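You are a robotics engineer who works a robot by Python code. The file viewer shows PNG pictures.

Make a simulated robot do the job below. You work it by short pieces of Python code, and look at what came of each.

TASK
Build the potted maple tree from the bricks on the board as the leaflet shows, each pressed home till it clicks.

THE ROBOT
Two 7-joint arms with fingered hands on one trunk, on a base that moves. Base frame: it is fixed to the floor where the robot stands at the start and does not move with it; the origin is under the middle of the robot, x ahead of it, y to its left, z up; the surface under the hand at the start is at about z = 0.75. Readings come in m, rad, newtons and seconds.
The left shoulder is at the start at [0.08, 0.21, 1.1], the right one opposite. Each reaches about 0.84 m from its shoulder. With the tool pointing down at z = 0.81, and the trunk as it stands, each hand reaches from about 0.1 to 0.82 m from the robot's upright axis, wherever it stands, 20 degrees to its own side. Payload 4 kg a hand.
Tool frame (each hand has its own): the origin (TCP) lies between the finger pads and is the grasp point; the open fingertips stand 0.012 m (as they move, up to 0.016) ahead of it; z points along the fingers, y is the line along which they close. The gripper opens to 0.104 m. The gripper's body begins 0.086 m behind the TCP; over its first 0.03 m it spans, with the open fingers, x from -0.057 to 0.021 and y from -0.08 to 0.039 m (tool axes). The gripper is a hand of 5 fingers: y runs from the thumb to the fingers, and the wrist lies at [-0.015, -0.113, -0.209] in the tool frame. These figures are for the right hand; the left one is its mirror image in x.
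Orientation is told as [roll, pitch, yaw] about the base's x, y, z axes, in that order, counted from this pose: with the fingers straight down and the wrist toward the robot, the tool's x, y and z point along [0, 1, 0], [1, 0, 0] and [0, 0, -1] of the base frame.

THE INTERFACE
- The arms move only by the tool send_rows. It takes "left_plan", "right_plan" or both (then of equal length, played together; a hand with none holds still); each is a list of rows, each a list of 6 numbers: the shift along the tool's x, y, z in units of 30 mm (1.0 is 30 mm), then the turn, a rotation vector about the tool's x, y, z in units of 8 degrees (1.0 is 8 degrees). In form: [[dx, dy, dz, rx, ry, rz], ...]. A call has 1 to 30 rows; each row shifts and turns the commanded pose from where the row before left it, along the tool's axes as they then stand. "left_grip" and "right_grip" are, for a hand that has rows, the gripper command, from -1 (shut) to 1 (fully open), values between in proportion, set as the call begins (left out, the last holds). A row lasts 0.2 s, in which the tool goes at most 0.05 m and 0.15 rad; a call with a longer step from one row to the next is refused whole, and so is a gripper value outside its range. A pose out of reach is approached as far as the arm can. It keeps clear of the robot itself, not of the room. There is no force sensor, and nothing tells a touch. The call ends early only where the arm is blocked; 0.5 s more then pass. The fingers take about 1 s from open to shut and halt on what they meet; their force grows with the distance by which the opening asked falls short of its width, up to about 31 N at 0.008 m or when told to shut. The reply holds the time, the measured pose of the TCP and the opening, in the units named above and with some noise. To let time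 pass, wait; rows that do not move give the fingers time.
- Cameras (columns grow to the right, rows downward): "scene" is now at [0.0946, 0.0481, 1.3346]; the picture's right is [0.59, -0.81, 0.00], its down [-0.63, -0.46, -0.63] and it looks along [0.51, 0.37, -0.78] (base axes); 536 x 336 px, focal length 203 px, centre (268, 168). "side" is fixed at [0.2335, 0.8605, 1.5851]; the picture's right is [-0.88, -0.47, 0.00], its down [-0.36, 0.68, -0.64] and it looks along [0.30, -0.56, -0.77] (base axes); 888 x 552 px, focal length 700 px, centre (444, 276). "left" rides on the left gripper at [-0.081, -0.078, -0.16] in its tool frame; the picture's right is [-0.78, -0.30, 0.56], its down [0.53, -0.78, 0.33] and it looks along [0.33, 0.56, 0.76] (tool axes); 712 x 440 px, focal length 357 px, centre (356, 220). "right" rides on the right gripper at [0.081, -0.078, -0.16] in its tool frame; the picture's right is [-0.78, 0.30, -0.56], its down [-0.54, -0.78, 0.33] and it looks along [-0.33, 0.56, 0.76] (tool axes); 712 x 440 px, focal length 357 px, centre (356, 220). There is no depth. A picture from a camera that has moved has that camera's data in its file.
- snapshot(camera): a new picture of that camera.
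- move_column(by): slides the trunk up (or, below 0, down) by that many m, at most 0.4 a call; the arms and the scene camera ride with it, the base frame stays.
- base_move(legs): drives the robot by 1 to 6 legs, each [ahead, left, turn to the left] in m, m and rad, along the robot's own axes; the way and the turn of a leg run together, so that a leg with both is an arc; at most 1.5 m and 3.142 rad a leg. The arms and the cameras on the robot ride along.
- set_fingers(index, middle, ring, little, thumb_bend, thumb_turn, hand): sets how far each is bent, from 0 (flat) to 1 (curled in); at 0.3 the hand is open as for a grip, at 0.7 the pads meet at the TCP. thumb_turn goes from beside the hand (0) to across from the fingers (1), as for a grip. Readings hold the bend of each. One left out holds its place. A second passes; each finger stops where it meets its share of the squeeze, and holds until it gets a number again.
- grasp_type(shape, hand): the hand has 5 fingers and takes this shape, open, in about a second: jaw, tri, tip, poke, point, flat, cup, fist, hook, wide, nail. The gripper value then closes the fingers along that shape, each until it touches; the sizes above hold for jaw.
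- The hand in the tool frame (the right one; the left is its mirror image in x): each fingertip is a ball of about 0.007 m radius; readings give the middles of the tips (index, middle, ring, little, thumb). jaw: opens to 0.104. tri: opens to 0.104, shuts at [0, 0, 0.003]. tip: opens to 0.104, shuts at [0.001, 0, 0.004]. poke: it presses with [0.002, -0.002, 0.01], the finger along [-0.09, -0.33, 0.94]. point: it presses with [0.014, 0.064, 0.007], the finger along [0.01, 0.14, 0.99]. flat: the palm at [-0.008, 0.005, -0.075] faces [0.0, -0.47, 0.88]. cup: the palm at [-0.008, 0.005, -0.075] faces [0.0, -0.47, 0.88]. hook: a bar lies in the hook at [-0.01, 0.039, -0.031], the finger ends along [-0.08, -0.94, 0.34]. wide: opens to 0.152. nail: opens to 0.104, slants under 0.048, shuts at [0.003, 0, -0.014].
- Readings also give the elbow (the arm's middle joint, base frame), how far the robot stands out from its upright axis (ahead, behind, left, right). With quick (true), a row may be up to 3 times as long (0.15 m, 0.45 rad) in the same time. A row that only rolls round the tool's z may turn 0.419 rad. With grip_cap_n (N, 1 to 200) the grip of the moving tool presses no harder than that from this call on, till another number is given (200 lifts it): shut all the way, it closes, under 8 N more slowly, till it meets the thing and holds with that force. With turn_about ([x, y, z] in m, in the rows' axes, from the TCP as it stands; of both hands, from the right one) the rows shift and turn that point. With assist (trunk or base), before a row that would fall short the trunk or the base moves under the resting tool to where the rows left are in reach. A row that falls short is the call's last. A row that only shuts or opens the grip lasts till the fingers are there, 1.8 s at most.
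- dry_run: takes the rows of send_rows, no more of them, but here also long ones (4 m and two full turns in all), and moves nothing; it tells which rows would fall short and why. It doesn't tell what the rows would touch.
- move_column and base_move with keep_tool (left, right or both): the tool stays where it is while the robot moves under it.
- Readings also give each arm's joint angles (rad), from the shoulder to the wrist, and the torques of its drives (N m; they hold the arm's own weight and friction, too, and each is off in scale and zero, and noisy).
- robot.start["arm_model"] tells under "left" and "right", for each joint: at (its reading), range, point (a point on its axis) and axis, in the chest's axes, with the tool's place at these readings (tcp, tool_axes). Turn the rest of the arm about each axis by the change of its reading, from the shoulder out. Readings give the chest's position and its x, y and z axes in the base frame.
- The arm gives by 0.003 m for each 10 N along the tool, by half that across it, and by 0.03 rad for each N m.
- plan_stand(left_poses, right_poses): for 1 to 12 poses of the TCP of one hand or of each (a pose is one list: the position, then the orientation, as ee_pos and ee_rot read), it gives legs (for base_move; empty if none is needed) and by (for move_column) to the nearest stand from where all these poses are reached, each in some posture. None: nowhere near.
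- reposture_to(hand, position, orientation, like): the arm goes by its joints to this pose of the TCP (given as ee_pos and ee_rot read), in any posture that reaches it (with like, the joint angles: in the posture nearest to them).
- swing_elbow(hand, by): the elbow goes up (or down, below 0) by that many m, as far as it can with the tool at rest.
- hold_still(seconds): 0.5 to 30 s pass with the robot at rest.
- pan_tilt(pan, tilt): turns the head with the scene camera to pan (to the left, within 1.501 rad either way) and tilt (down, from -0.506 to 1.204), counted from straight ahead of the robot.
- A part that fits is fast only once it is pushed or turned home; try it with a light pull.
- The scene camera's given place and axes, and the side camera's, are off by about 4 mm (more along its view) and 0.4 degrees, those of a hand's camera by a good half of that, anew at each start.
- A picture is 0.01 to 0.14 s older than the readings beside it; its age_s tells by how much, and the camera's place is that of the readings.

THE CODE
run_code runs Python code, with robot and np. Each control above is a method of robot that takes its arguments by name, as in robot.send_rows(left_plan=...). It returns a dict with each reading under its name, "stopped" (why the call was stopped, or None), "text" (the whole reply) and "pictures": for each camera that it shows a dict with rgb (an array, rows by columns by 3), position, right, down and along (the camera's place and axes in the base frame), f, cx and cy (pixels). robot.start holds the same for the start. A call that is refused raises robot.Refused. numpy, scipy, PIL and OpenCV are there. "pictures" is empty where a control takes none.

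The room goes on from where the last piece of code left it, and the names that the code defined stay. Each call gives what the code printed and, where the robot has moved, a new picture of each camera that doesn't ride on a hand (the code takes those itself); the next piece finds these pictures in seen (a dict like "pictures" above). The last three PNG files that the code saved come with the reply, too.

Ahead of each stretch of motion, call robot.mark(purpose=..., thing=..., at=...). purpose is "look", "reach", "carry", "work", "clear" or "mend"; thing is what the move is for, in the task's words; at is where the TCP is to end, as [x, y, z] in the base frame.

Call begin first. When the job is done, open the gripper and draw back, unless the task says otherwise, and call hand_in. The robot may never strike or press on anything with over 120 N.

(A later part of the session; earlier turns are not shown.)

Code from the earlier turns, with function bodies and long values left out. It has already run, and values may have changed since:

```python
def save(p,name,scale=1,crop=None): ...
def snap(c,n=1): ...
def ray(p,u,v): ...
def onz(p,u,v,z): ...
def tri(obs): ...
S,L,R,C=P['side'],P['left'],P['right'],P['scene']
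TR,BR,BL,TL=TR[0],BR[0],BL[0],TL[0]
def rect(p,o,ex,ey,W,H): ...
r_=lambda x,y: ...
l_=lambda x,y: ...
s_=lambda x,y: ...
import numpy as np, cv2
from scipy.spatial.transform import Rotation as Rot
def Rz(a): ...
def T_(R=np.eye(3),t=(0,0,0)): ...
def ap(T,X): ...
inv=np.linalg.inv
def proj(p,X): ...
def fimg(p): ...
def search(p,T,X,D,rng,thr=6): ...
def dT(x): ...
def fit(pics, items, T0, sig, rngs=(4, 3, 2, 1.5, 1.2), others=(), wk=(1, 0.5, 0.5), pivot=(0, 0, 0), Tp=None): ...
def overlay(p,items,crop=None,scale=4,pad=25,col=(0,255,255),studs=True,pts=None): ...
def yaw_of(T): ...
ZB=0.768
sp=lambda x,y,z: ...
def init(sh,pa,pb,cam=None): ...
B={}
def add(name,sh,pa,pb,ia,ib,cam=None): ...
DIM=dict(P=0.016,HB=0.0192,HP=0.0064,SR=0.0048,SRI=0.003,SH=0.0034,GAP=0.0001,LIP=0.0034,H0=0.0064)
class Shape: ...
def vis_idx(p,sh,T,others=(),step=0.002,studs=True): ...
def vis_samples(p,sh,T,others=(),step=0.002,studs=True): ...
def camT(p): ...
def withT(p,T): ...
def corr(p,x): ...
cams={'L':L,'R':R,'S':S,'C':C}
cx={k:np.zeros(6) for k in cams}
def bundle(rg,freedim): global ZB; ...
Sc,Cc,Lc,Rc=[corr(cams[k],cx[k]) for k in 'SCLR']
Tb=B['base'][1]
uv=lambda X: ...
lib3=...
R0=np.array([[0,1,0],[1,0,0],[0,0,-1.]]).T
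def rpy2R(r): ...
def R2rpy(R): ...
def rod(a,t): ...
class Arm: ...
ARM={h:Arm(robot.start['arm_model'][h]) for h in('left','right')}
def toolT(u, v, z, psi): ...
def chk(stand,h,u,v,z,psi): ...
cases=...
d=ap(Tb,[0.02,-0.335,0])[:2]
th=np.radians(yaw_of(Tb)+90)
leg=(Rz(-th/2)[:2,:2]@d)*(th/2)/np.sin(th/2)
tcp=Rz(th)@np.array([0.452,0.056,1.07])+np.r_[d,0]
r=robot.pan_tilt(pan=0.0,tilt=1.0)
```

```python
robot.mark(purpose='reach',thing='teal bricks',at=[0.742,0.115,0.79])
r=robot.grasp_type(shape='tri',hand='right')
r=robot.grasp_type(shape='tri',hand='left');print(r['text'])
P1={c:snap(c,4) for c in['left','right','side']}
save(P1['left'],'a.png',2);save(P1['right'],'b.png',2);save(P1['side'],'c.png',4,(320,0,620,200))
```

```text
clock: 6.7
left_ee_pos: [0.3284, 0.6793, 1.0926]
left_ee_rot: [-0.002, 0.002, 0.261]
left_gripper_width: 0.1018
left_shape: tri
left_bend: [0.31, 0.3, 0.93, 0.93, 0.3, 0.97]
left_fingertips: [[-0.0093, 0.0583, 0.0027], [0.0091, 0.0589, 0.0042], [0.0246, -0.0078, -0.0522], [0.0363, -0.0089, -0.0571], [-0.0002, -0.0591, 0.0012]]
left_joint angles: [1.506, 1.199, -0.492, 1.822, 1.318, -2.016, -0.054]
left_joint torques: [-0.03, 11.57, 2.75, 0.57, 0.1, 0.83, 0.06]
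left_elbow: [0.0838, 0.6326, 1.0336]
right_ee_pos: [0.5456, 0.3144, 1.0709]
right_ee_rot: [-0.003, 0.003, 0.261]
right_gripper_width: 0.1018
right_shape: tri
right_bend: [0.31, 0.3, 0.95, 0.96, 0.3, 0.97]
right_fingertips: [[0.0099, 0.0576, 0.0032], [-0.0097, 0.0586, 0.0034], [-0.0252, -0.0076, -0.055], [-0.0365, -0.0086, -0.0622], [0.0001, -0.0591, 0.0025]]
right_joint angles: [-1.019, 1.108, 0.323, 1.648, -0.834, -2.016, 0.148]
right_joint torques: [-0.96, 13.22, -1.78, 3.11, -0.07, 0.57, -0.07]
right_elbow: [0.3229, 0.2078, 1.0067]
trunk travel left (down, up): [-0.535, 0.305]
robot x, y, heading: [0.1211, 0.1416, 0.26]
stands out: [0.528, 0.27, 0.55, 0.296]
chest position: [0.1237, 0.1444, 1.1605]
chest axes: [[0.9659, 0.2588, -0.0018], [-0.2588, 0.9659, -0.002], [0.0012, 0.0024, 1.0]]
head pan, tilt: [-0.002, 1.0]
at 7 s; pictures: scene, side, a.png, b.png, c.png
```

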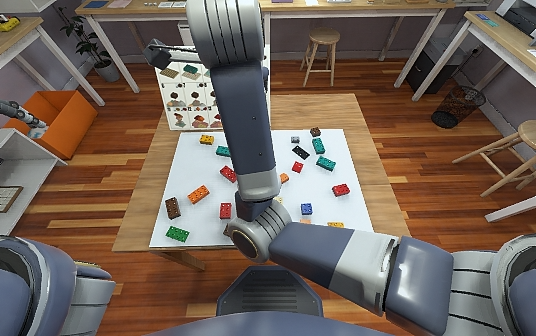

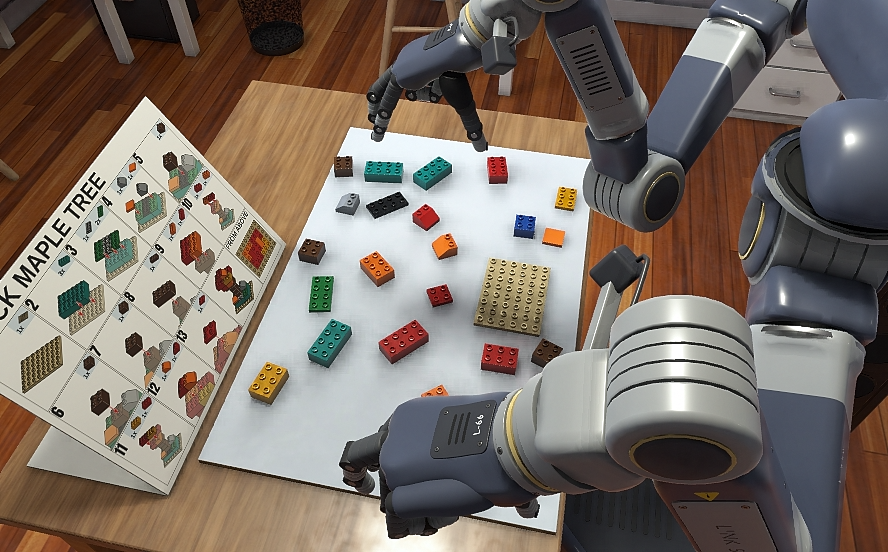

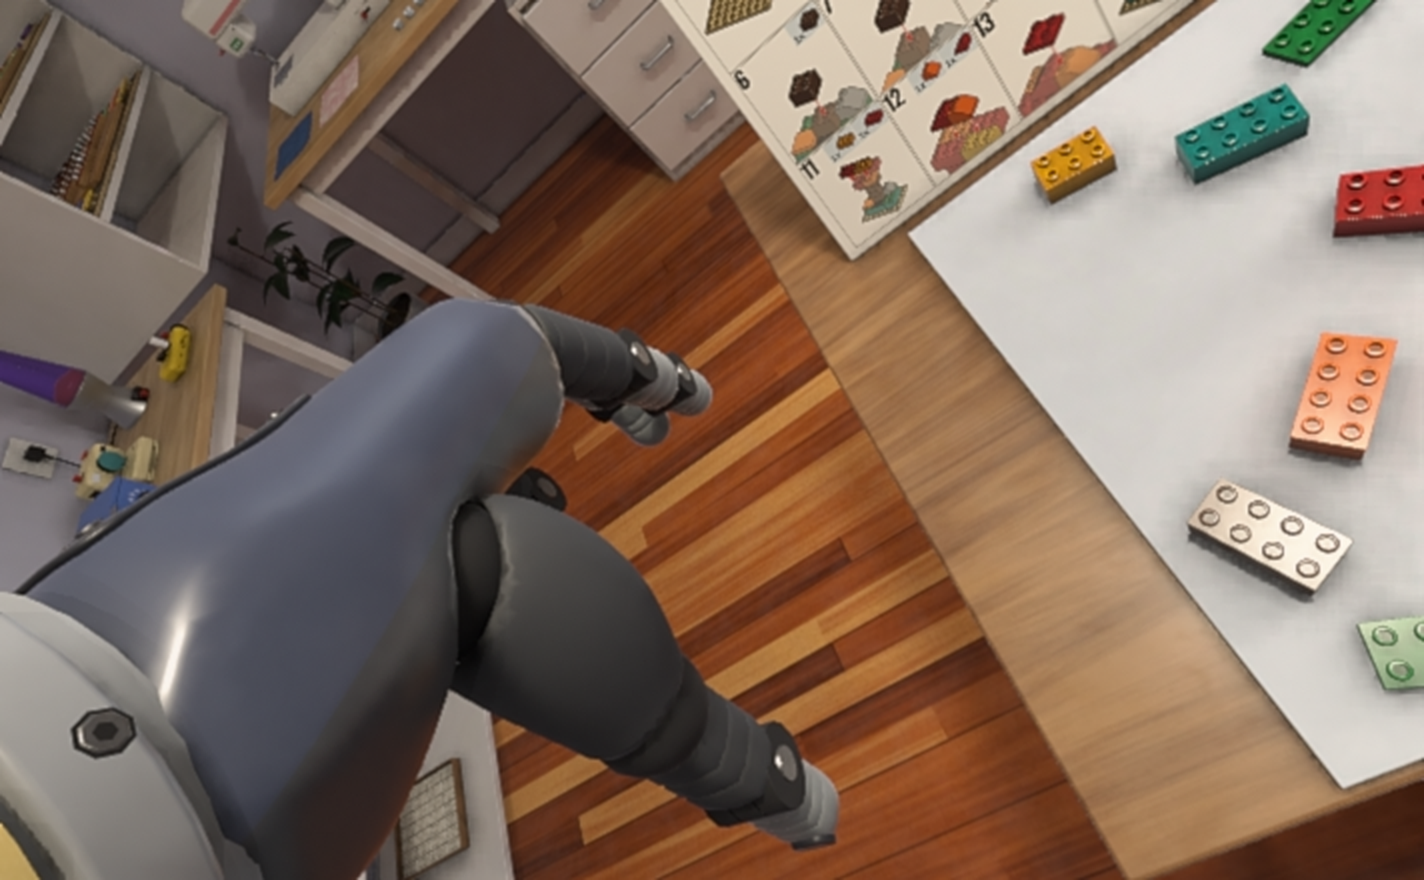

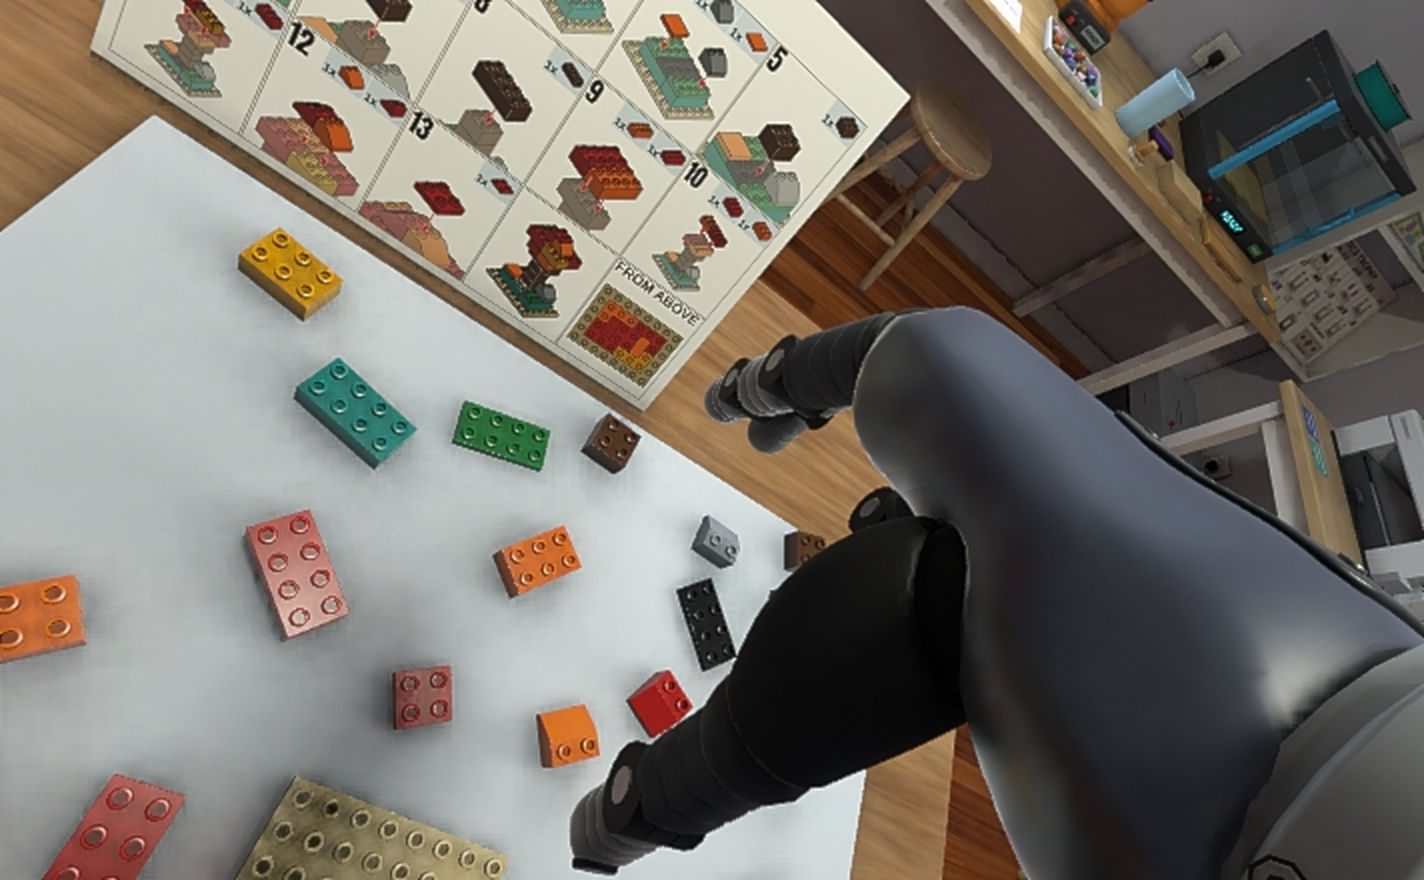

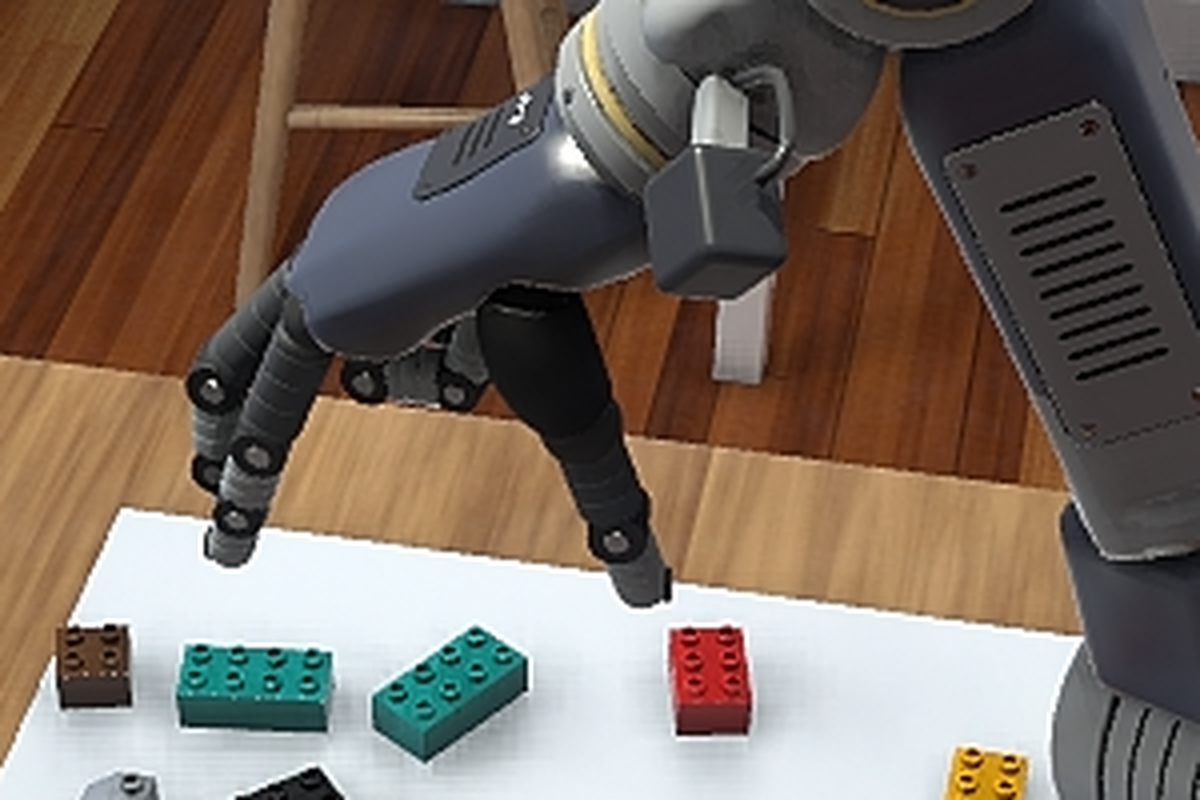

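```python
lib4=r'''
ST=dict(r)
def upd(r):
    for k,v in r.items():
        if k not in('pictures',):ST[k]=v
    return r
def meas(h): return T_(rpy2R(ST[h+'_ee_rot']),ST[h+'_ee_pos'])
CMD={h:meas(h) for h in('left','right')}
def curve(Ta,Tb,up0=0,up1=0,ra=0.0,rb=1.0,via=None,n=200):
    s=np.linspace(0,1,n);p0,p3=Ta[:3,3],Tb[:3,3];z=np.array([0,0,1.])
    cp=[p0]+([p0+up0*z] if up0 else [])+([np.array(v,float) for v in via] if via is not None else [])+([p3+up1*z] if up1 else [])+[p3]
    from math import comb
    m=len(cp)-1;Pp=sum(comb(m,i)*(s**i*(1-s)**(m-i))[:,None]*cp[i] for i in range(m+1))
    f=np.clip((s-ra)/(rb-ra),0,1)
    if ra>0 or rb<1: f=0.5*f+0.5*f*f*(3-2*f)
    rv=Rot.from_matrix(Ta[:3,:3].T@Tb[:3,:3]).as_rotvec()
    return [T_(Ta[:3,:3]@Rot.from_rotvec(rv*a).as_matrix(),p) for a,p in zip(f,Pp)]
def timed(Ts,v=0.04,w=0.16,n=None,nmin=1):
    c=[0]
    for a,b in zip(Ts[:-1],Ts[1:]):
        d=inv(a)@b;c.append(c[-1]+1e-9+np.hypot(np.linalg.norm(d[:3,3])/v,np.linalg.norm(Rot.from_matrix(d[:3,:3]).as_rotvec())/(w*0.85)))
    c=np.array(c);Lc=c[-1]
    if n is None:n=max(nmin,int(np.ceil(Lc+ (2 if Lc>2 else 1 if Lc>0.3 else 0))))
    sp=np.minimum(1,np.minimum(np.arange(n)+1,n-np.arange(n))/3.);t=np.cumsum(sp)/sp.sum()*Lc
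    out=[]
    for x in t:
        i=min(max(np.searchsorted(c,x),1),len(c)-1);f=np.clip((x-c[i-1])/(c[i]-c[i-1]),0,1);d=inv(Ts[i-1])@Ts[i]
        out.append(Ts[i-1]@dT(np.r_[d[:3,3],Rot.from_matrix(d[:3,:3]).as_rotvec()]*f))
    return out
def torows(T0,Ts):
    rows=[]
    for T in Ts:
        d=inv(T0)@T;rows.append([float(x) for x in np.r_[d[:3,3]/0.03,Rot.from_matrix(d[:3,:3]).as_rotvec()/np.radians(8)]]);T0=T
    return rows
gval=lambda w:float(np.clip(2*w/0.104-1,-1,1))
LOG=[]
def play(paths,grips={},dry=False,quiet=False,**kw):
    n=max(len(v) for v in paths.values());a={}
    for h,Ts in paths.items():
        Ts=list(Ts)+[Ts[-1]]*(n-len(Ts));a[h+'_plan']=torows(CMD[h],Ts)
    if dry:
        r=robot.dry_run(**a);print(n,'rows',r['text']);return r
    for h,g in grips.items():a[h+'_grip']=g
    r=upd(robot.send_rows(**a,**kw))
    for h,Ts in paths.items():
        CMD[h]=Ts[-1].copy();M=meas(h);LOG.append((h,CMD[h].copy(),dict(ST)))
        if not quiet:print(h,n,'rows t',ST['clock'],'pos',M[:3,3],'meas-cmd mm',np.round((M[:3,3]-CMD[h][:3,3])*1000,1),'mrad',np.round(Rot.from_matrix(M[:3,:3]@CMD[h][:3,:3].T).as_rotvec()*1000,0),'w',ST[h+'_gripper_width'],'elbow',ST[h+'_elbow'])
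    if r['stopped']:print('STOPPED',r['stopped'],r['text'])
    return r
def line(h,T,n):
    return timed(curve(CMD[h],T,n=2),n=n)
def up(T,dz):
    T=T.copy();T[2,3]+=dz;return T
def tool(yaw_deg,p): return T_(Rz(np.radians(yaw_deg))@R0,p)
def tips(h): return np.array(ST[h+'_fingertips'])
def handcaps(h,tp):
    sg=1 if h=='right' else -1;caps=[]
    for t in tp[:2]:
        mcp=np.array([t[0]*0.8,0.028,-0.082]);d=t-mcp;Ld=np.linalg.norm(d);nrm=np.array([0,d[2],-d[1]])/Ld
        bow=0.55*np.sqrt(max(0.097**2-Ld**2,0))/2*1.6
        a=mcp+d*0.48+nrm*bow;b=mcp+d*0.8+nrm*bow*0.65
        caps+=[(mcp,a,0.012),(a,b,0.010),(b,t,0.008)]
    t=tp[4];c=np.array([0.0,-0.022,-0.112]);d=t-c;Ld=np.linalg.norm(d);nrm=np.array([0,-d[2],d[1]])/Ld
    bow=np.sqrt(max(0.1215**2-Ld**2,0))/2*0.7+0.001
    a=c+d*0.45+nrm*bow;b=c+d*0.8+nrm*bow*0.8
    caps+=[(c,a,0.018),(a,b,0.0115),(b,t,0.009)]
    return caps
def handmask(p,h,Tt,tp):
    m=np.zeros(p['rgb'].shape[:2],np.uint8)
    poly=np.array([[425,205],[428,178],[445,155],[480,148],[712,315],[712,440],[480,440],[470,350],[460,258],[440,240]])
    if h=='left':poly=np.c_[712-poly[:,0],poly[:,1]]
    cv2.fillPoly(m,[poly],1)
    for a,b,rr in handcaps(h,tp):
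        for s in np.linspace(0,1,12):
            X=ap(Tt,a+(b-a)*s);dd=(X-p['position'])@p['along'];u=proj(p,X);cv2.circle(m,(int(u[0]),int(u[1])),int(p['f']*rr/dd+2.5),1,-1)
    return m>0
HE={'left':cx['L'].copy(),'right':cx['R'].copy()}
VIEWS=[]
def hsnap(h,n=3):
    p=snap(h,n);p['tool']=meas(h);p['hand']=h;p['tips']=tips(h);p['given']=camT(p);fimg(p)
    p=corr(p,HE[h]);p['mask']=handmask(p,h,p['tool'],p['tips']);return p
def showmask(p):
    im=p['rgb'].copy();e=cv2.Canny(p['mask'].astype(np.uint8)*255,50,100)>0;im[e]=(255,0,255);q=dict(p);q['rgb']=im;return q
WKF=(1,0.3,0.3,0.3)
def register(p,items,rngs=(6,4,3,2,1.5,1.2),sig=(0.004,)*3+(0.01,)*3,wk=None):
    piv=p['tool'][:3,3] if 'tool' in p else (0.5,0.25,0.77)
    T,inf=fit([p],items,np.eye(4),sig,rngs,wk=wk or WKF,pivot=piv)
    return T,inf   # T: where the map shows up in the reading's frame
'''
open('lib4.py','w').write(lib4);exec(lib4)
DIM.update(SR=0.0047,SRI=0.0030,SH=0.0034)
for k in B:B[k][0].set(DIM)
ims=[]
for h in('left','right'):
    p=hsnap(h);T,inf=register(p,[tuple(v) for v in B.values()],wk=(1,0,0,0));print(h,inf['x']*1000,inf['good'],inf['n'],inf['rms'],inf['sd']*1000)
    save(overlay(showmask(p),[(s,T@t) for s,t in B.values()],(0,0,712,440),2),h+'.png');VIEWS.append((p,{k:v for k,v in B.items()}))
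Ta=B['tealA'][1];Tg=tool(yaw_of(Ta)+90,np.r_[Ta[:2,3],0.835])
pa=timed(curve(CMD['right'],Tg,0,0.08,0,0.9))
play({'right':pa},dry=True)
```

```text
left [-0.6115  1.295  -0.7083 -1.5625 -0.924   0.7795] 749 812 0.2728799964560074 [0.6262 0.753  1.0059 2.3251 2.2202 0.5289]
right [ 2.0241  0.4187 -0.3048  2.1428  0.1526  0.6241] 1634 1910 0.2359657745558178 [0.506  0.3626 0.2866 1.1125 1.7348 0.3632]
19 rows every row is in reach
right fingertips at the last pose, as now bent (base frame): [[0.708, 0.163, 0.831], [0.724, 0.171, 0.83], [0.766, 0.118, 0.889], [0.776, 0.121, 0.896], [0.765, 0.059, 0.832]]
at 7 s; pictures: scene, side, left.png, right.png
```

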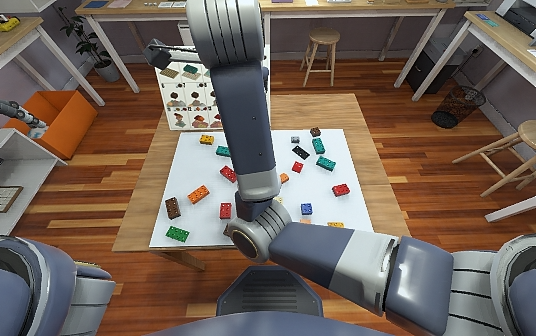

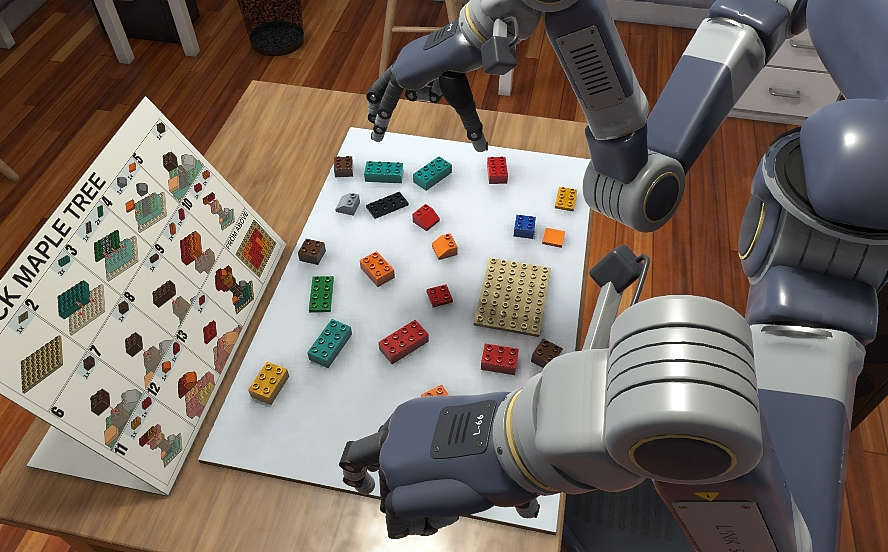

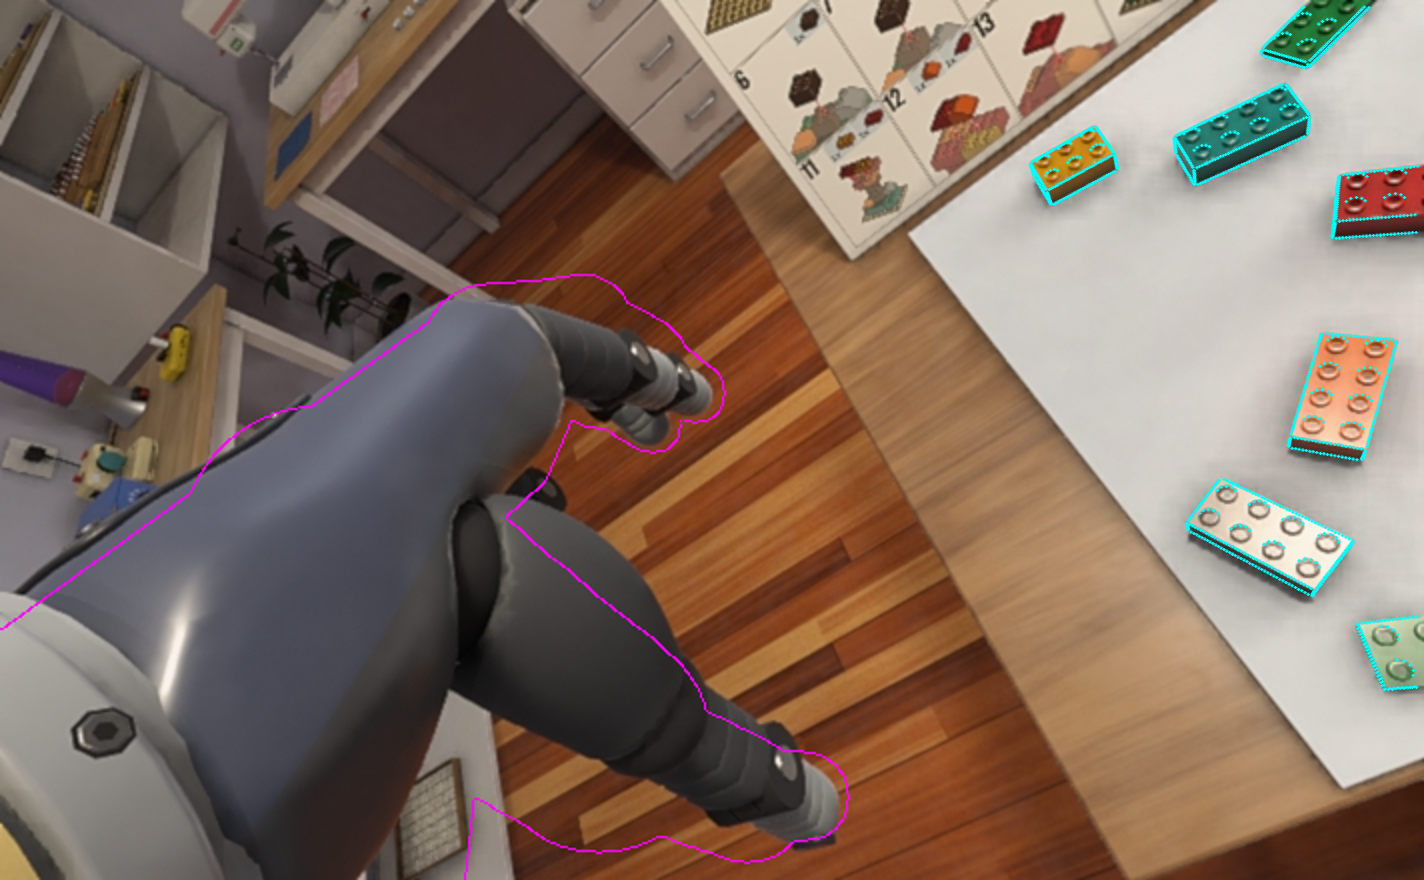

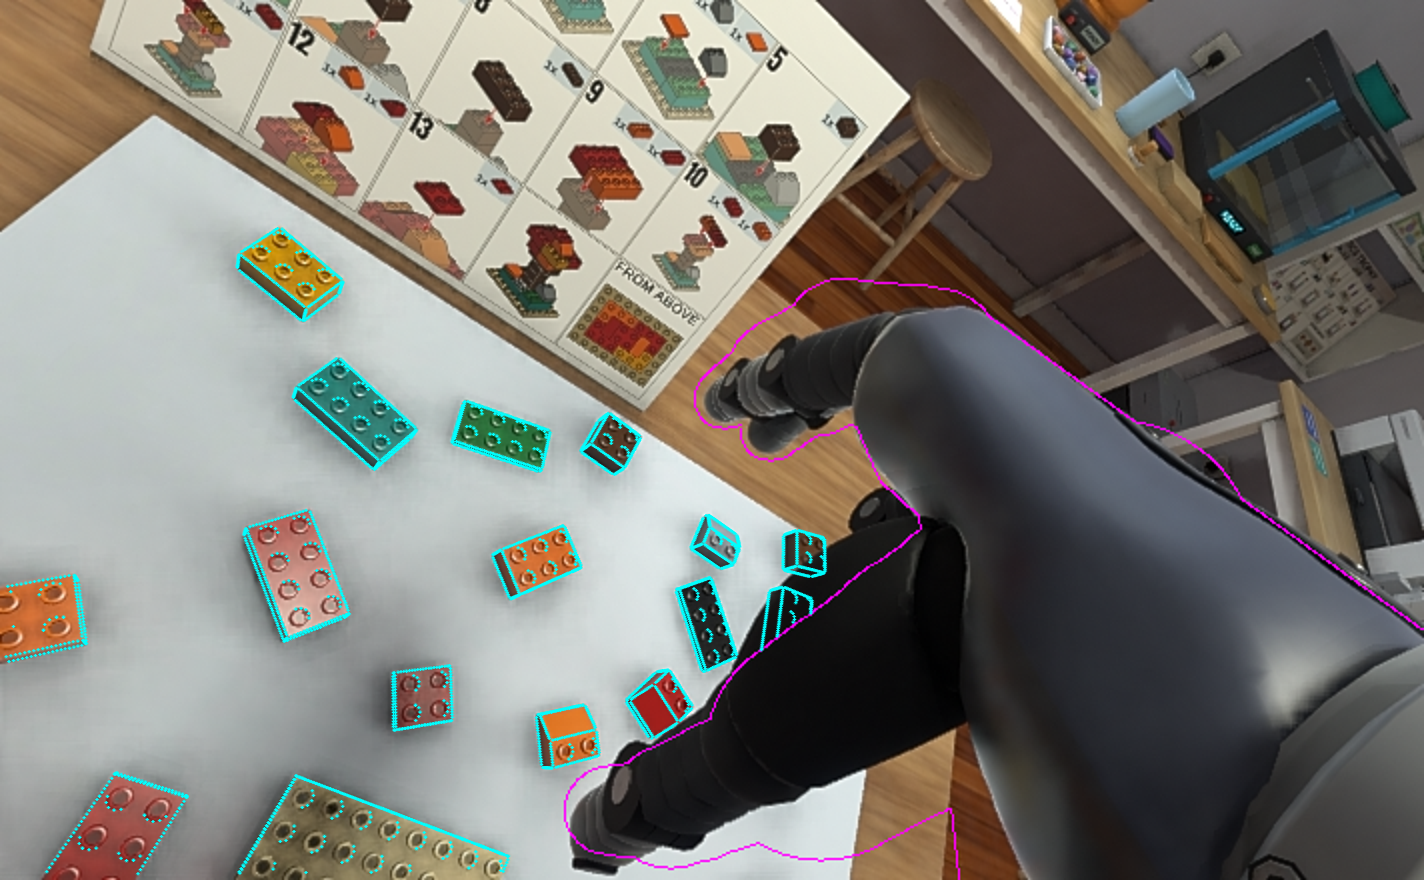

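```python
Tg=tool(yaw_of(Ta)+90,np.r_[Ta[:2,3],0.825])
robot.mark(purpose='reach',thing='first teal brick',at=[*Ta[:2,3].tolist(),0.787])
pa=timed(curve(CMD['right'],Tg,0,0.08,0,0.9))
r=play({'right':pa},{'right':gval(0.048)});print(tips('right'),ST['right_joint angles'],ST['right_joint torques'],ST['chest position'])
p=hsnap('right');T,inf=register(p,[tuple(v) for v in B.values()],wk=(1,0,0,0));print(inf['x']*1000,inf['good'],inf['n'],inf['rms'],inf['sd']*1000)
VIEWS.append((p,{k:v for k,v in B.items()}))
save(overlay(showmask(p),[(s,T@t) for s,t in B.values()],(0,0,712,440),2,pts=ap(p['tool'],tips('right'))),'a.png')
save(p,'b.png',6,(230,150,430,350))
```

```text
right 19 rows t 11.0 pos [0.7413 0.1134 0.8237] meas-cmd mm [-0.8 -1.2 -1.3] mrad [ 1. -3.  4.] w 0.0476 elbow [0.5003, 0.0465, 1.0119]
[[ 0.0092  0.0314  0.0043]
 [-0.0086  0.0303  0.0031]
 [-0.0252 -0.0076 -0.055 ]
 [-0.0369 -0.0087 -0.0618]
 [-0.0003 -0.0318  0.0032]] [-0.019, 1.108, 0.656, 0.586, 0.016, -1.871, -1.962] [-0.59, 16.4, -0.18, 5.11, 0.66, -0.17, -0.09] [0.1238, 0.1436, 1.1596]
[  0.0909  -1.4161  -2.233    4.7191 -19.2917 -10.1649] 740 1358 0.37866228243509614 [0.1595 0.1442 0.3286 1.0284 1.3373 0.4422]
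at 11 s; pictures: scene, side, a.png, b.png
```

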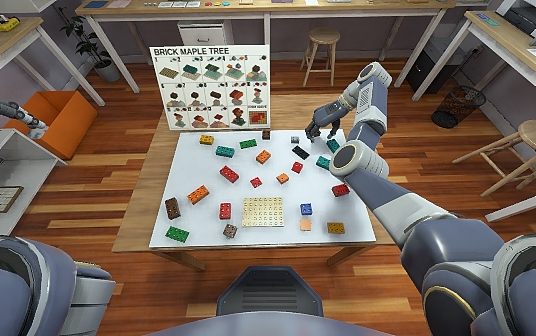

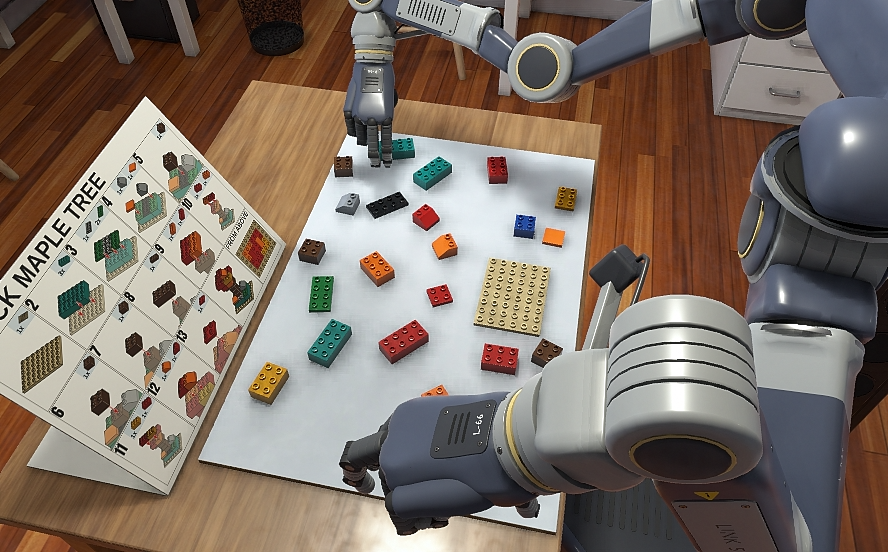

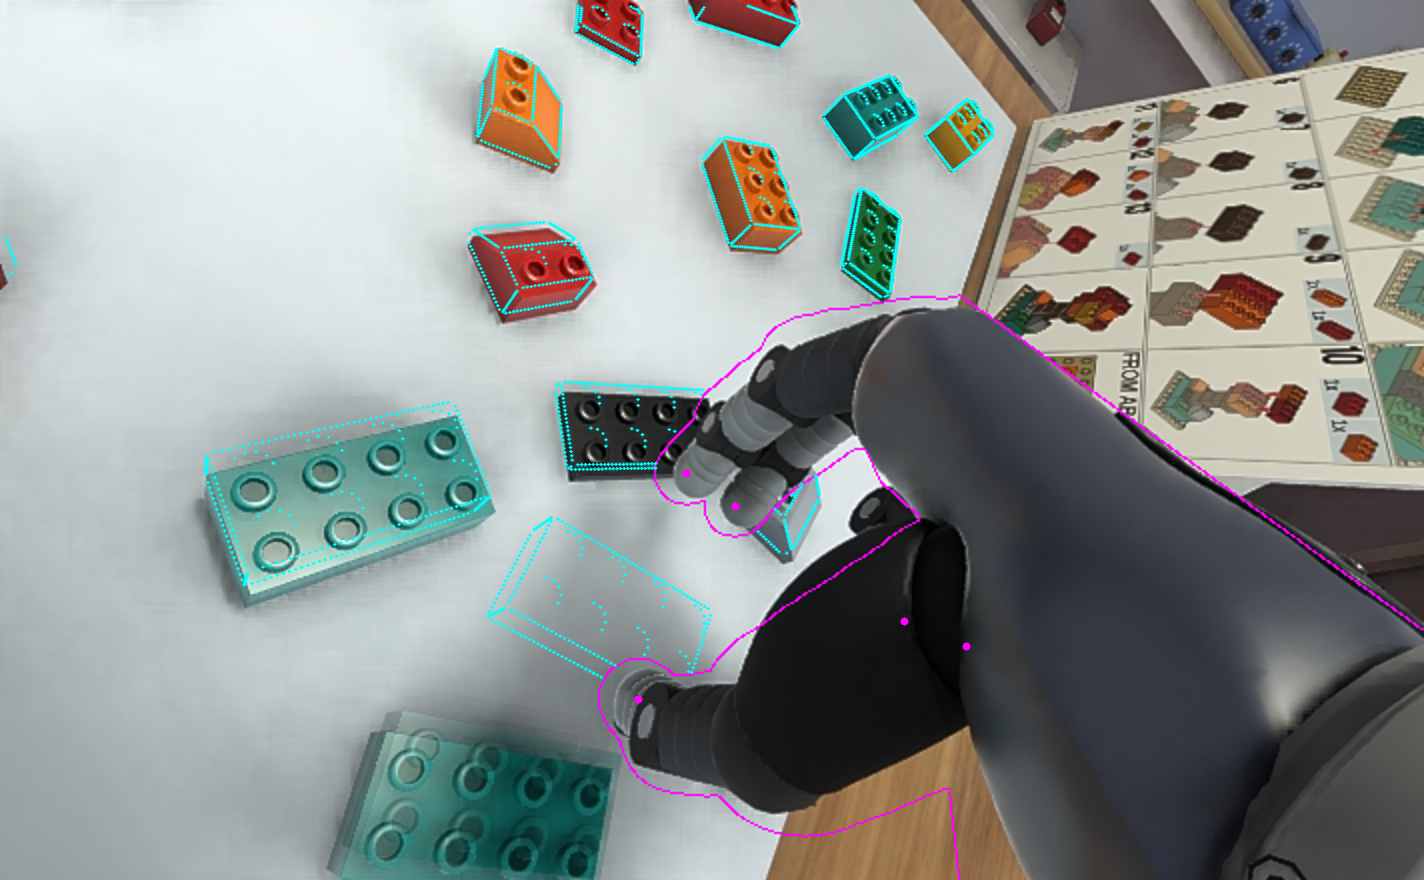

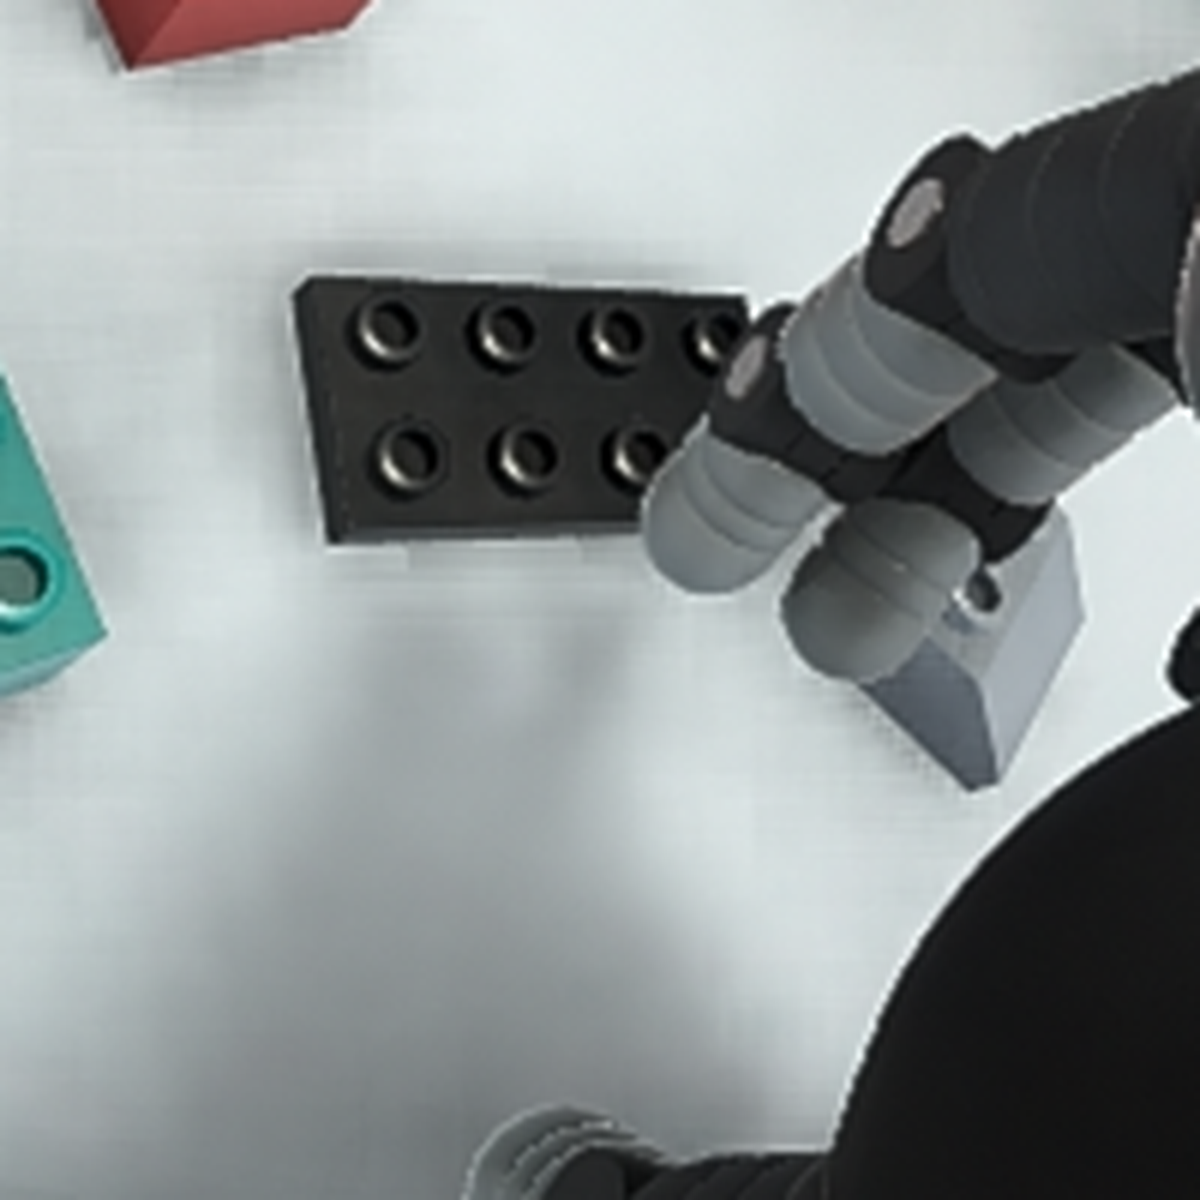

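```python
VIEWS.pop()
def handcaps(h,tp):
    caps=[]
    for t in tp[:2]:
        mcp=np.array([t[0]*0.8,0.022,-0.082]);d=t-mcp;Ld=np.linalg.norm(d);nrm=np.array([0,d[2],-d[1]])/Ld
        bow=np.sqrt(max(0.096**2-Ld**2,0))/2*0.7
        a=mcp+d*0.48+nrm*bow;b=mcp+d*0.8+nrm*bow*0.65
        caps+=[(mcp,a,0.011),(a,b,0.009),(b,t,0.0075)]
    t=tp[4];c=np.array([0.0,-0.008,-0.092]);d=t-c;Ld=np.linalg.norm(d);nrm=np.array([0,-d[2],d[1]])/Ld
    bow=np.sqrt(max(0.108**2-Ld**2,0))/2*0.6+0.001
    a=c+d*0.4+nrm*bow;b=c+d*0.8+nrm*bow*0.8
    caps+=[(c,a,0.016),(a,b,0.0105),(b,t,0.008)]
    return caps
p=hsnap('right')
T,inf=register(p,[tuple(v) for k,v in B.items() if k!='tealA'],wk=(1,0,0,0),rngs=(12,10,8,6,4,3,2,1.5,1.2),sig=(0.004,)*3+(0.005,)*3);print(inf['x']*1000,inf['good'],inf['n'],inf['rms'],inf['sd']*1000)
save(overlay(showmask(p),[(s,T@t) for s,t in B.values()],(0,0,712,440),2,pts=ap(p['tool'],tips('right'))),'a.png')
s=corr(snap('side',2),cx['S'])
save(overlay(s,[tuple(v) for v in B.values()],(230,80,610,460),4),'b.png')
```

```text
[ 5.2441 -3.4283 -1.3006 -0.1922 -2.1646  0.5676] 1164 1283 0.27178061168273776 [0.08   0.0925 0.2112 0.6551 0.9625 0.2802]
at 11 s; pictures: a.png, b.png
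```

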